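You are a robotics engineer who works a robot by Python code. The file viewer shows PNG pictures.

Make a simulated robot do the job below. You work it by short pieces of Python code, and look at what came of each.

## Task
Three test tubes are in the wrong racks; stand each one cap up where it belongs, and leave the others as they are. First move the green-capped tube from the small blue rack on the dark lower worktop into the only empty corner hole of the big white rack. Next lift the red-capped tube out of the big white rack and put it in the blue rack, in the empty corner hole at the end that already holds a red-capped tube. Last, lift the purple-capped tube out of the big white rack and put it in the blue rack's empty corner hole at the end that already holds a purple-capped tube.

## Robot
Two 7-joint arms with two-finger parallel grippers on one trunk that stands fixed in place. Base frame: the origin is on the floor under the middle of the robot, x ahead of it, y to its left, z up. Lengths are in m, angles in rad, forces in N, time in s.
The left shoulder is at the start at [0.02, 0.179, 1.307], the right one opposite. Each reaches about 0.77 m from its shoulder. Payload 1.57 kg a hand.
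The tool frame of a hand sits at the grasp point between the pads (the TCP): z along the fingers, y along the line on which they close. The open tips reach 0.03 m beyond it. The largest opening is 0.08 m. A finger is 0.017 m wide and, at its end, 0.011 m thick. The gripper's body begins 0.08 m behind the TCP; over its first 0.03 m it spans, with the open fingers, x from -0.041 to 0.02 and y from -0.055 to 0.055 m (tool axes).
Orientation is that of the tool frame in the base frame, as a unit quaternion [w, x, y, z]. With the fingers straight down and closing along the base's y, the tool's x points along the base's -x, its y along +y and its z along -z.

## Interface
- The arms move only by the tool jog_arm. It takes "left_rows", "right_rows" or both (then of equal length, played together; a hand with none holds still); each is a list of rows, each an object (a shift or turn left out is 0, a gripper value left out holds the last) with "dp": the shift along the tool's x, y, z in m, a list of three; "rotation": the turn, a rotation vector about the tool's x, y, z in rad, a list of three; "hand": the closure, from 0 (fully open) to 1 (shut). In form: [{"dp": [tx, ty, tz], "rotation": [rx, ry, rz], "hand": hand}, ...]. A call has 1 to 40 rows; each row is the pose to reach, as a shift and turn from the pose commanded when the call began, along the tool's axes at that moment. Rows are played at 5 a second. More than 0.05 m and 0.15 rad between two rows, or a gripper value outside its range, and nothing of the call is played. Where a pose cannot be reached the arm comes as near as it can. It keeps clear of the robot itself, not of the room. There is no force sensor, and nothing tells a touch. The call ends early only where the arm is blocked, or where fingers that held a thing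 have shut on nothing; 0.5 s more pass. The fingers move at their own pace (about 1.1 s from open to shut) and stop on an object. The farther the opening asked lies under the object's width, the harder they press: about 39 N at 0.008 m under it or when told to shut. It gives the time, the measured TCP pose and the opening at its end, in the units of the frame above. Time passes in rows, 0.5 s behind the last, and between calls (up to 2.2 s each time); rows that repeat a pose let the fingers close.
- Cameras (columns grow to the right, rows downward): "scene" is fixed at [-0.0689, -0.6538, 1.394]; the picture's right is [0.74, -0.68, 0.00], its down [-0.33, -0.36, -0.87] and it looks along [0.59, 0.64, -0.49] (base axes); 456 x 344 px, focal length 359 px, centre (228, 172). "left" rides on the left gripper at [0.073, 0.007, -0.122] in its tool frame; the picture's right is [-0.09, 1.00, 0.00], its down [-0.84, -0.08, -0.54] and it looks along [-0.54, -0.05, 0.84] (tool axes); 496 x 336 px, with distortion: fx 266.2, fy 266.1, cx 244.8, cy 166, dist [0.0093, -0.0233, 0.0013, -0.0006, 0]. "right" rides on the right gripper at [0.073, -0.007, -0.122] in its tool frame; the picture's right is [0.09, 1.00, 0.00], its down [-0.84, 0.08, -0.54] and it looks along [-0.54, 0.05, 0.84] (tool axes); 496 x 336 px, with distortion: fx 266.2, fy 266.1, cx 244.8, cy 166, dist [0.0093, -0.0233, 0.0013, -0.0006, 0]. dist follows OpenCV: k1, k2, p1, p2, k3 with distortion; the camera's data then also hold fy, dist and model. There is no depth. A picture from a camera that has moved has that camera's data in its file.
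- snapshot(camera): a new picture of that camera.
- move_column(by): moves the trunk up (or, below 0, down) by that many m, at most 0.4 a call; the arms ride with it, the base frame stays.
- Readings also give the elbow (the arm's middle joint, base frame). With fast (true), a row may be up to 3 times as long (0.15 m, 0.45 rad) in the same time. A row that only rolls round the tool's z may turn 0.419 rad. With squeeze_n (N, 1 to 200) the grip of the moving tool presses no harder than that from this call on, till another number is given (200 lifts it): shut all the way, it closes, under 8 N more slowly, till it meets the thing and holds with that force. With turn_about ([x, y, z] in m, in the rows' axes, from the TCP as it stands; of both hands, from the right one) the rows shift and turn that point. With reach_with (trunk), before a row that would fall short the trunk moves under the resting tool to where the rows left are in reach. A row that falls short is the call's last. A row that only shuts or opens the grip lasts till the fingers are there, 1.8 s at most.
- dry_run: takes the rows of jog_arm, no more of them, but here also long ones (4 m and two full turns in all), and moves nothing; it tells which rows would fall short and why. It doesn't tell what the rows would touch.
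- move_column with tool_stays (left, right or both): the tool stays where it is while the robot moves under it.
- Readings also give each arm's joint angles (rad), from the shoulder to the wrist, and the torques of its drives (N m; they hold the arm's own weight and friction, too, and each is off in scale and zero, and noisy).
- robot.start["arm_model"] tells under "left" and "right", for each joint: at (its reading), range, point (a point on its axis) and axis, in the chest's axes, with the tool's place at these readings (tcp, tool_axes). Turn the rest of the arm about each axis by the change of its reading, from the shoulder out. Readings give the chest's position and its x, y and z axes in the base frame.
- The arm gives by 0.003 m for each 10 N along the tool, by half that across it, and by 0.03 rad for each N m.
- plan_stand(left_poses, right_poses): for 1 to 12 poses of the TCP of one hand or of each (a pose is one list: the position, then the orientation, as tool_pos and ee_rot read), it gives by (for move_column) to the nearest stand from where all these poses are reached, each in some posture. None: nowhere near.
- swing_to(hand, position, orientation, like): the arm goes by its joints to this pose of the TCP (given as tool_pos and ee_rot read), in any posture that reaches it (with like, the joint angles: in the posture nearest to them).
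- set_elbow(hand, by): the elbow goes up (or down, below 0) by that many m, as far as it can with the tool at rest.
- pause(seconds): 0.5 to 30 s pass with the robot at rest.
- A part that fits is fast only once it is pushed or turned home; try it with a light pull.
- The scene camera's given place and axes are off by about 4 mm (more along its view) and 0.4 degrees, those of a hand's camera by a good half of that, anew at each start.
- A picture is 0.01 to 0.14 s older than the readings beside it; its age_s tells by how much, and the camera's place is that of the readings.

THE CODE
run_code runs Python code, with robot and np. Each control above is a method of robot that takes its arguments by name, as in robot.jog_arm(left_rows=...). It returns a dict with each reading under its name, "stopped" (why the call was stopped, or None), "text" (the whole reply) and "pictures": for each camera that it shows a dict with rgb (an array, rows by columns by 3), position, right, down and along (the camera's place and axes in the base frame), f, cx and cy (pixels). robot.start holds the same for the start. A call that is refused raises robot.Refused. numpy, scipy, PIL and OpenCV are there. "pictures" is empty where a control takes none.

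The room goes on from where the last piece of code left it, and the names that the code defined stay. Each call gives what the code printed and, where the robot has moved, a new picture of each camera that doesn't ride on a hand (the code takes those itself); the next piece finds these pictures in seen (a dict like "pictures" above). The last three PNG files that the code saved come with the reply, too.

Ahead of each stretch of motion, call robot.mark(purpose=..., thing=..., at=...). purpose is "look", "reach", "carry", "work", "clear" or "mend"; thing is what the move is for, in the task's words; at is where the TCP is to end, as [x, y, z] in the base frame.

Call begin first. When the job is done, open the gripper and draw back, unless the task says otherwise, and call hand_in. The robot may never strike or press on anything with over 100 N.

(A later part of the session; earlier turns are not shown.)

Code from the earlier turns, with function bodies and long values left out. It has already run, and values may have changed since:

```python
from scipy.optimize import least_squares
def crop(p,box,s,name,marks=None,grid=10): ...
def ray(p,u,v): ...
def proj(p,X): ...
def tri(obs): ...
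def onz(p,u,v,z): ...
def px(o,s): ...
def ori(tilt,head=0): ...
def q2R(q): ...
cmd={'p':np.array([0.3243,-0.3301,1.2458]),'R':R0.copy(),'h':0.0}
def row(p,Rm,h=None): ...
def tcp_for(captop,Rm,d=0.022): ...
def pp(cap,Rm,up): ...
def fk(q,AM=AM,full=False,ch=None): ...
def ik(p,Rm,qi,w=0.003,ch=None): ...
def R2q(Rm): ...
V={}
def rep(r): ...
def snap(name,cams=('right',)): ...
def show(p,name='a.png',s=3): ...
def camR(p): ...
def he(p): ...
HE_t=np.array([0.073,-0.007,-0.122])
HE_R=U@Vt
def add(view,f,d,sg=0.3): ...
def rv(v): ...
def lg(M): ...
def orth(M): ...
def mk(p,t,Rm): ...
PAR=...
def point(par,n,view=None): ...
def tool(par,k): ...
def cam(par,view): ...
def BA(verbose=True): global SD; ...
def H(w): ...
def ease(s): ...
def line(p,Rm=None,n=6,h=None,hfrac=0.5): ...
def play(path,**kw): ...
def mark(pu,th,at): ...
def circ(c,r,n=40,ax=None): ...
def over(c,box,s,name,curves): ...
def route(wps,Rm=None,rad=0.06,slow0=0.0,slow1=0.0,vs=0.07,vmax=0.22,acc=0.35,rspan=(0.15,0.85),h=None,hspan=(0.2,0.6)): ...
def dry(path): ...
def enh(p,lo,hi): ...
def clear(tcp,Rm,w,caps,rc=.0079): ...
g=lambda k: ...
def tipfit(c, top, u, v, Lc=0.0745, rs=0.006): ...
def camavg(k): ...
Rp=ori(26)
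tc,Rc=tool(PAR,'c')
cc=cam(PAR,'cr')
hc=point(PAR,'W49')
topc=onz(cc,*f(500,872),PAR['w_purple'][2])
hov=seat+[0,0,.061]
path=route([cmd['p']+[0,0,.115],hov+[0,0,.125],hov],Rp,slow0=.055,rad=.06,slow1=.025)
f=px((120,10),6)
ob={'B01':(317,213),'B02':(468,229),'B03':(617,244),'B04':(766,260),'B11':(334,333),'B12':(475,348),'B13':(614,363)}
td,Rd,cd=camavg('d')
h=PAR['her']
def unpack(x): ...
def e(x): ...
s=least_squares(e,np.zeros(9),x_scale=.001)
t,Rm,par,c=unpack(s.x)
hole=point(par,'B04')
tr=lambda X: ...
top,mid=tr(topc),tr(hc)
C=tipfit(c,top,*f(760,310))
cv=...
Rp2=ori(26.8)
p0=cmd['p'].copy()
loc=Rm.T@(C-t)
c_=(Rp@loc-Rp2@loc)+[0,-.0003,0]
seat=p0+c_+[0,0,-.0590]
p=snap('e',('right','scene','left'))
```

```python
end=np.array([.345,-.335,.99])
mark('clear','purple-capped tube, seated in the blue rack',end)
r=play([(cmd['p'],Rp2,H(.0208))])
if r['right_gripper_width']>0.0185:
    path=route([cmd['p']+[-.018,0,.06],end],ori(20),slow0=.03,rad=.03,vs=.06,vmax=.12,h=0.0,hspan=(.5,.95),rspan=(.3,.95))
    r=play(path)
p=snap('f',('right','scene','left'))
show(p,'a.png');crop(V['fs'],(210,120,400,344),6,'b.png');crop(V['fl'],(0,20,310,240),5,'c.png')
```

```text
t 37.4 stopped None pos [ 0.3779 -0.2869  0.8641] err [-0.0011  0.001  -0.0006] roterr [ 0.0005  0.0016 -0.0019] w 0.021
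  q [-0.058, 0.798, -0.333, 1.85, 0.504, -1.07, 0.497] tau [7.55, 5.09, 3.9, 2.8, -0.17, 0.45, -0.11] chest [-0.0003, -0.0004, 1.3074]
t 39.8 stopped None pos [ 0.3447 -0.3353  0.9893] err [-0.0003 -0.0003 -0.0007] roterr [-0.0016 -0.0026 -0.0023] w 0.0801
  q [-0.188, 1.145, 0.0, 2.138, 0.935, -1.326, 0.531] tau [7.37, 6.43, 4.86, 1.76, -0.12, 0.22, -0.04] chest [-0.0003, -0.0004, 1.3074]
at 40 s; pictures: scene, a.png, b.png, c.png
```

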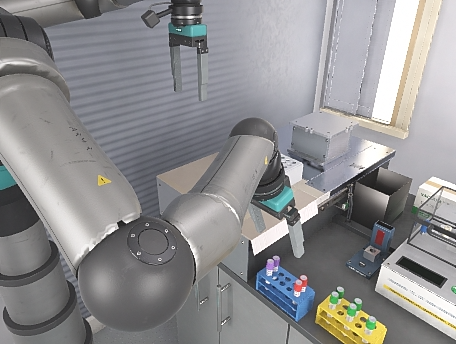

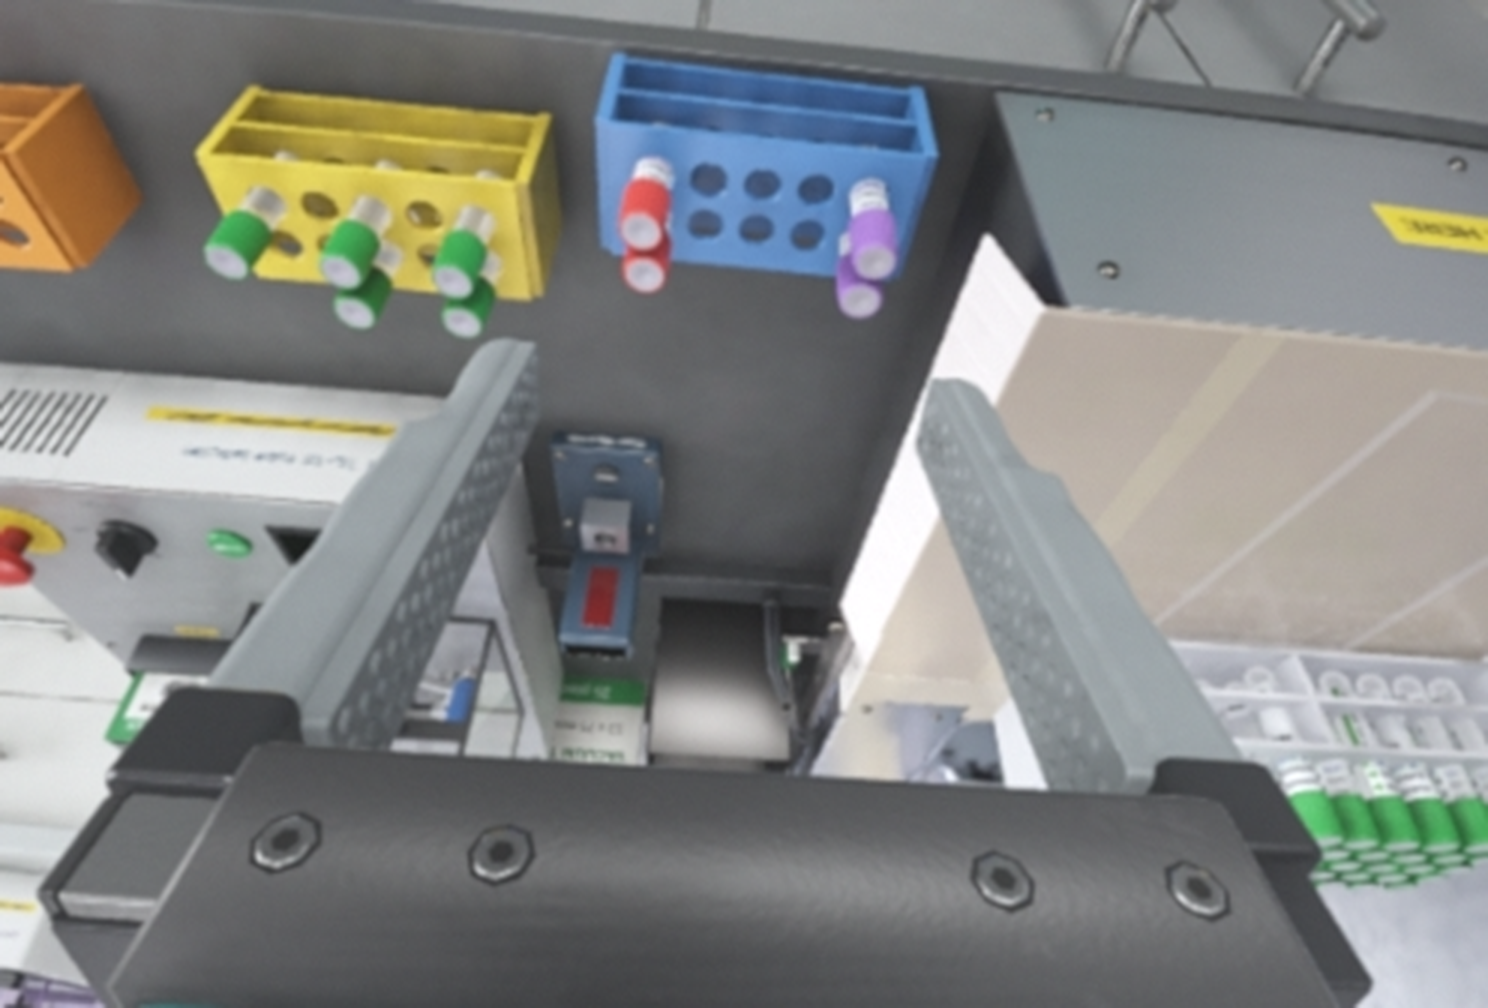

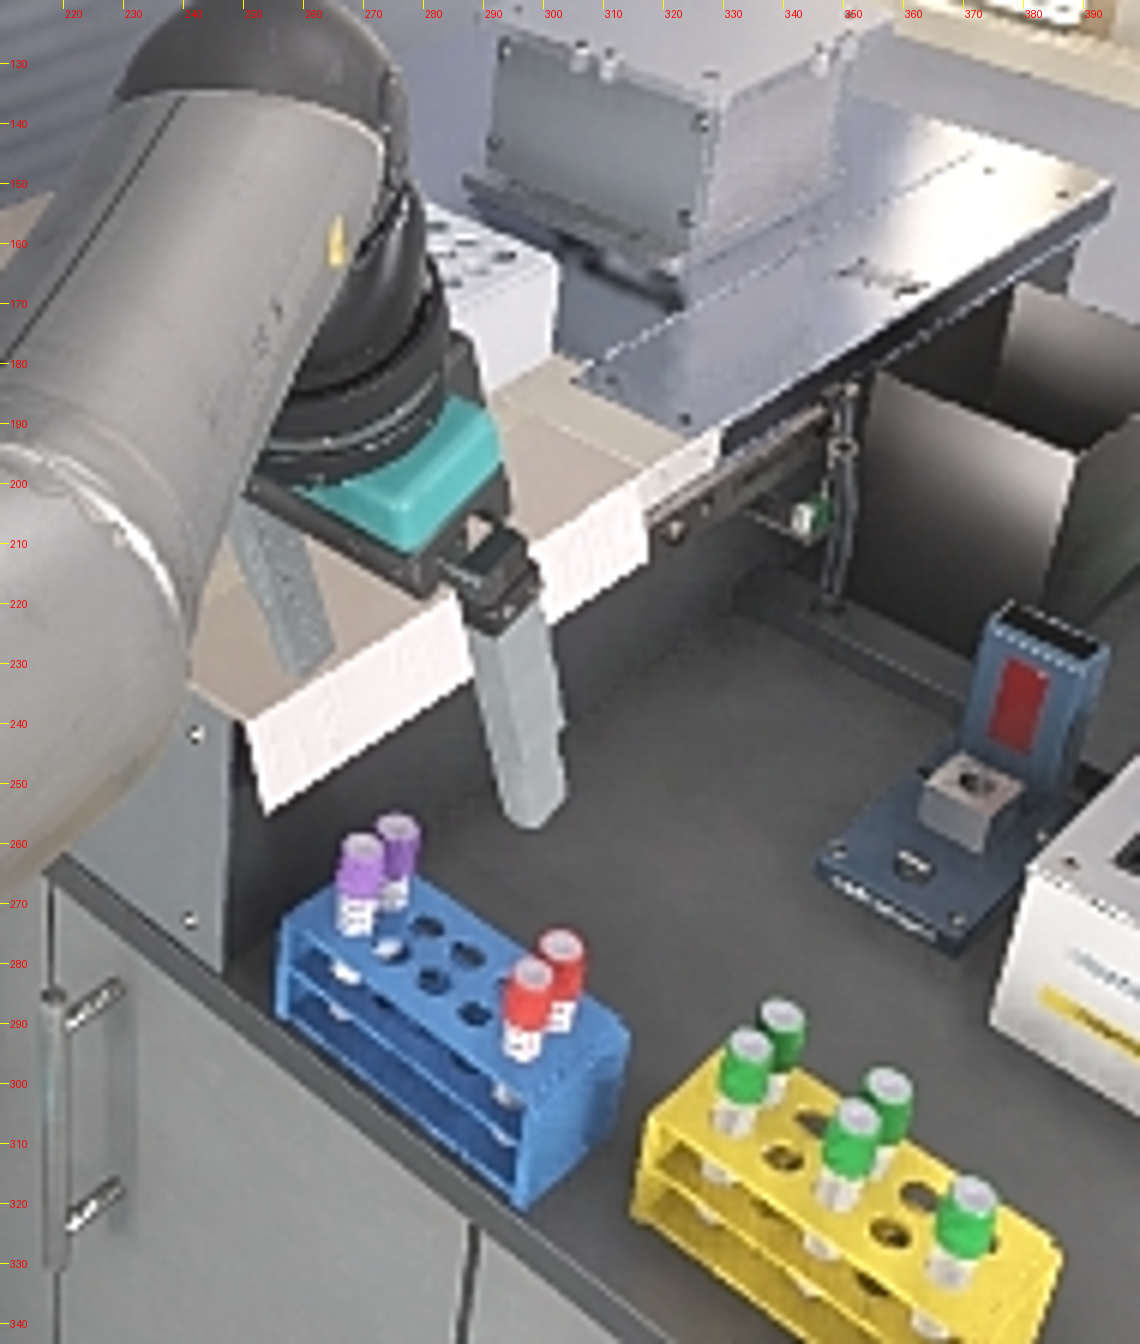

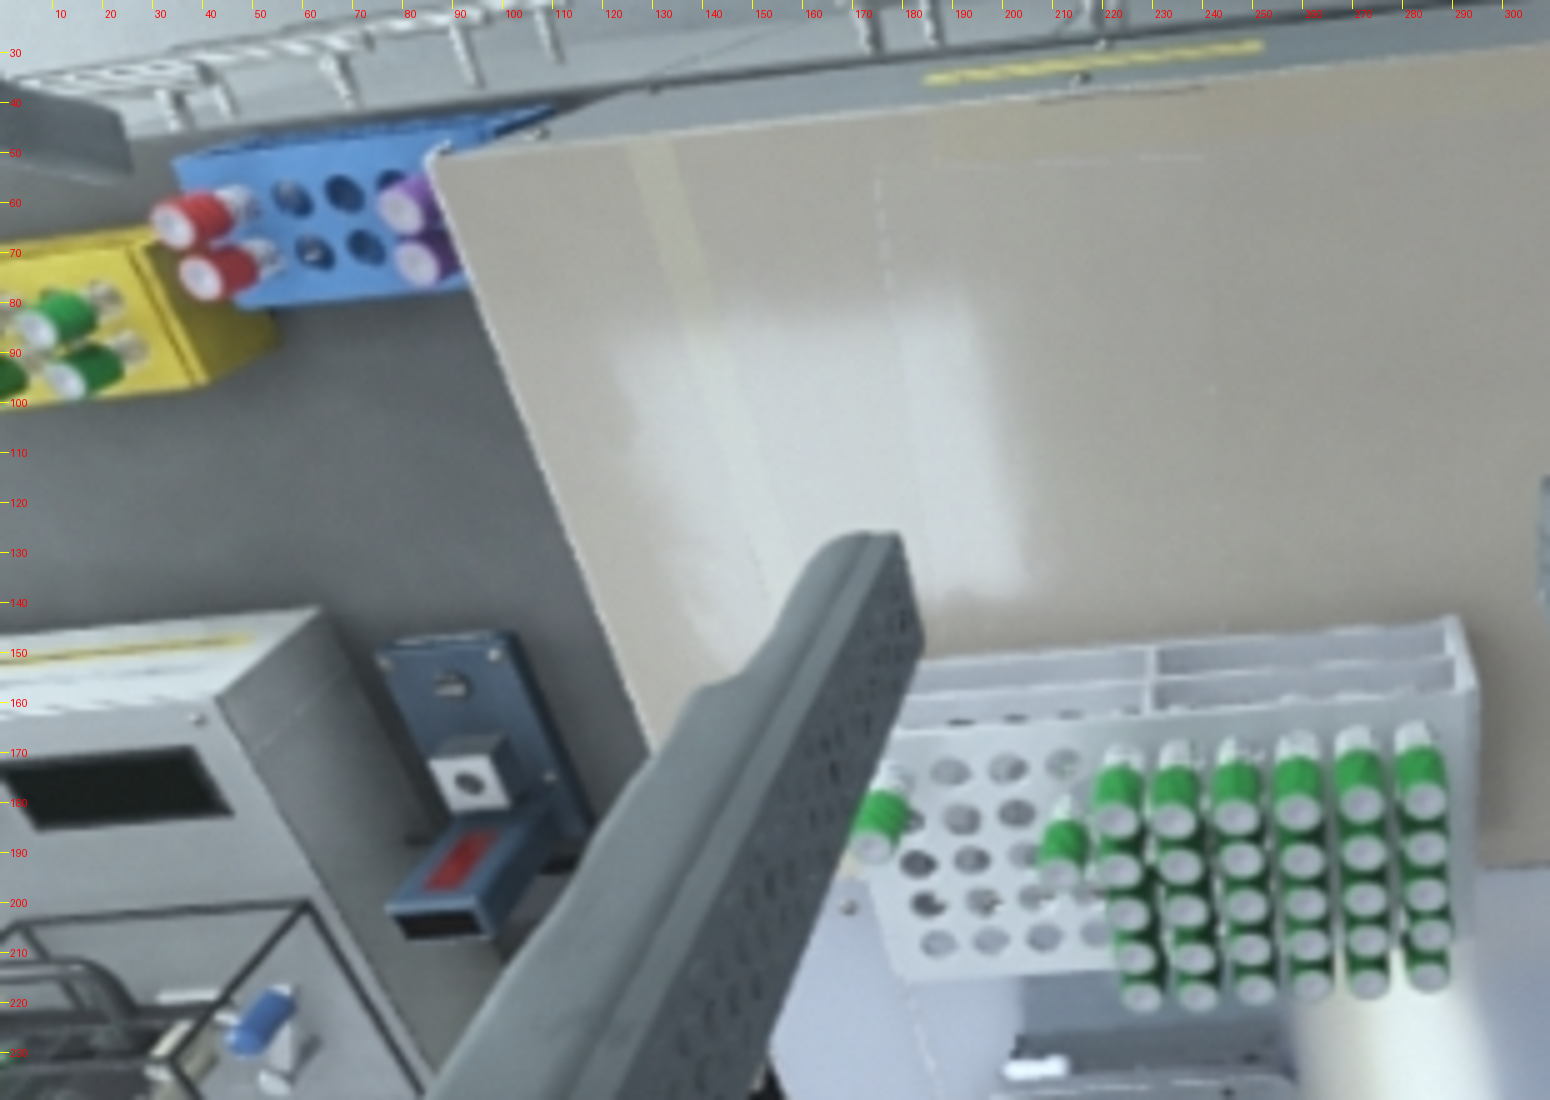

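Request:
hand_in()

```text
Handed in.
```

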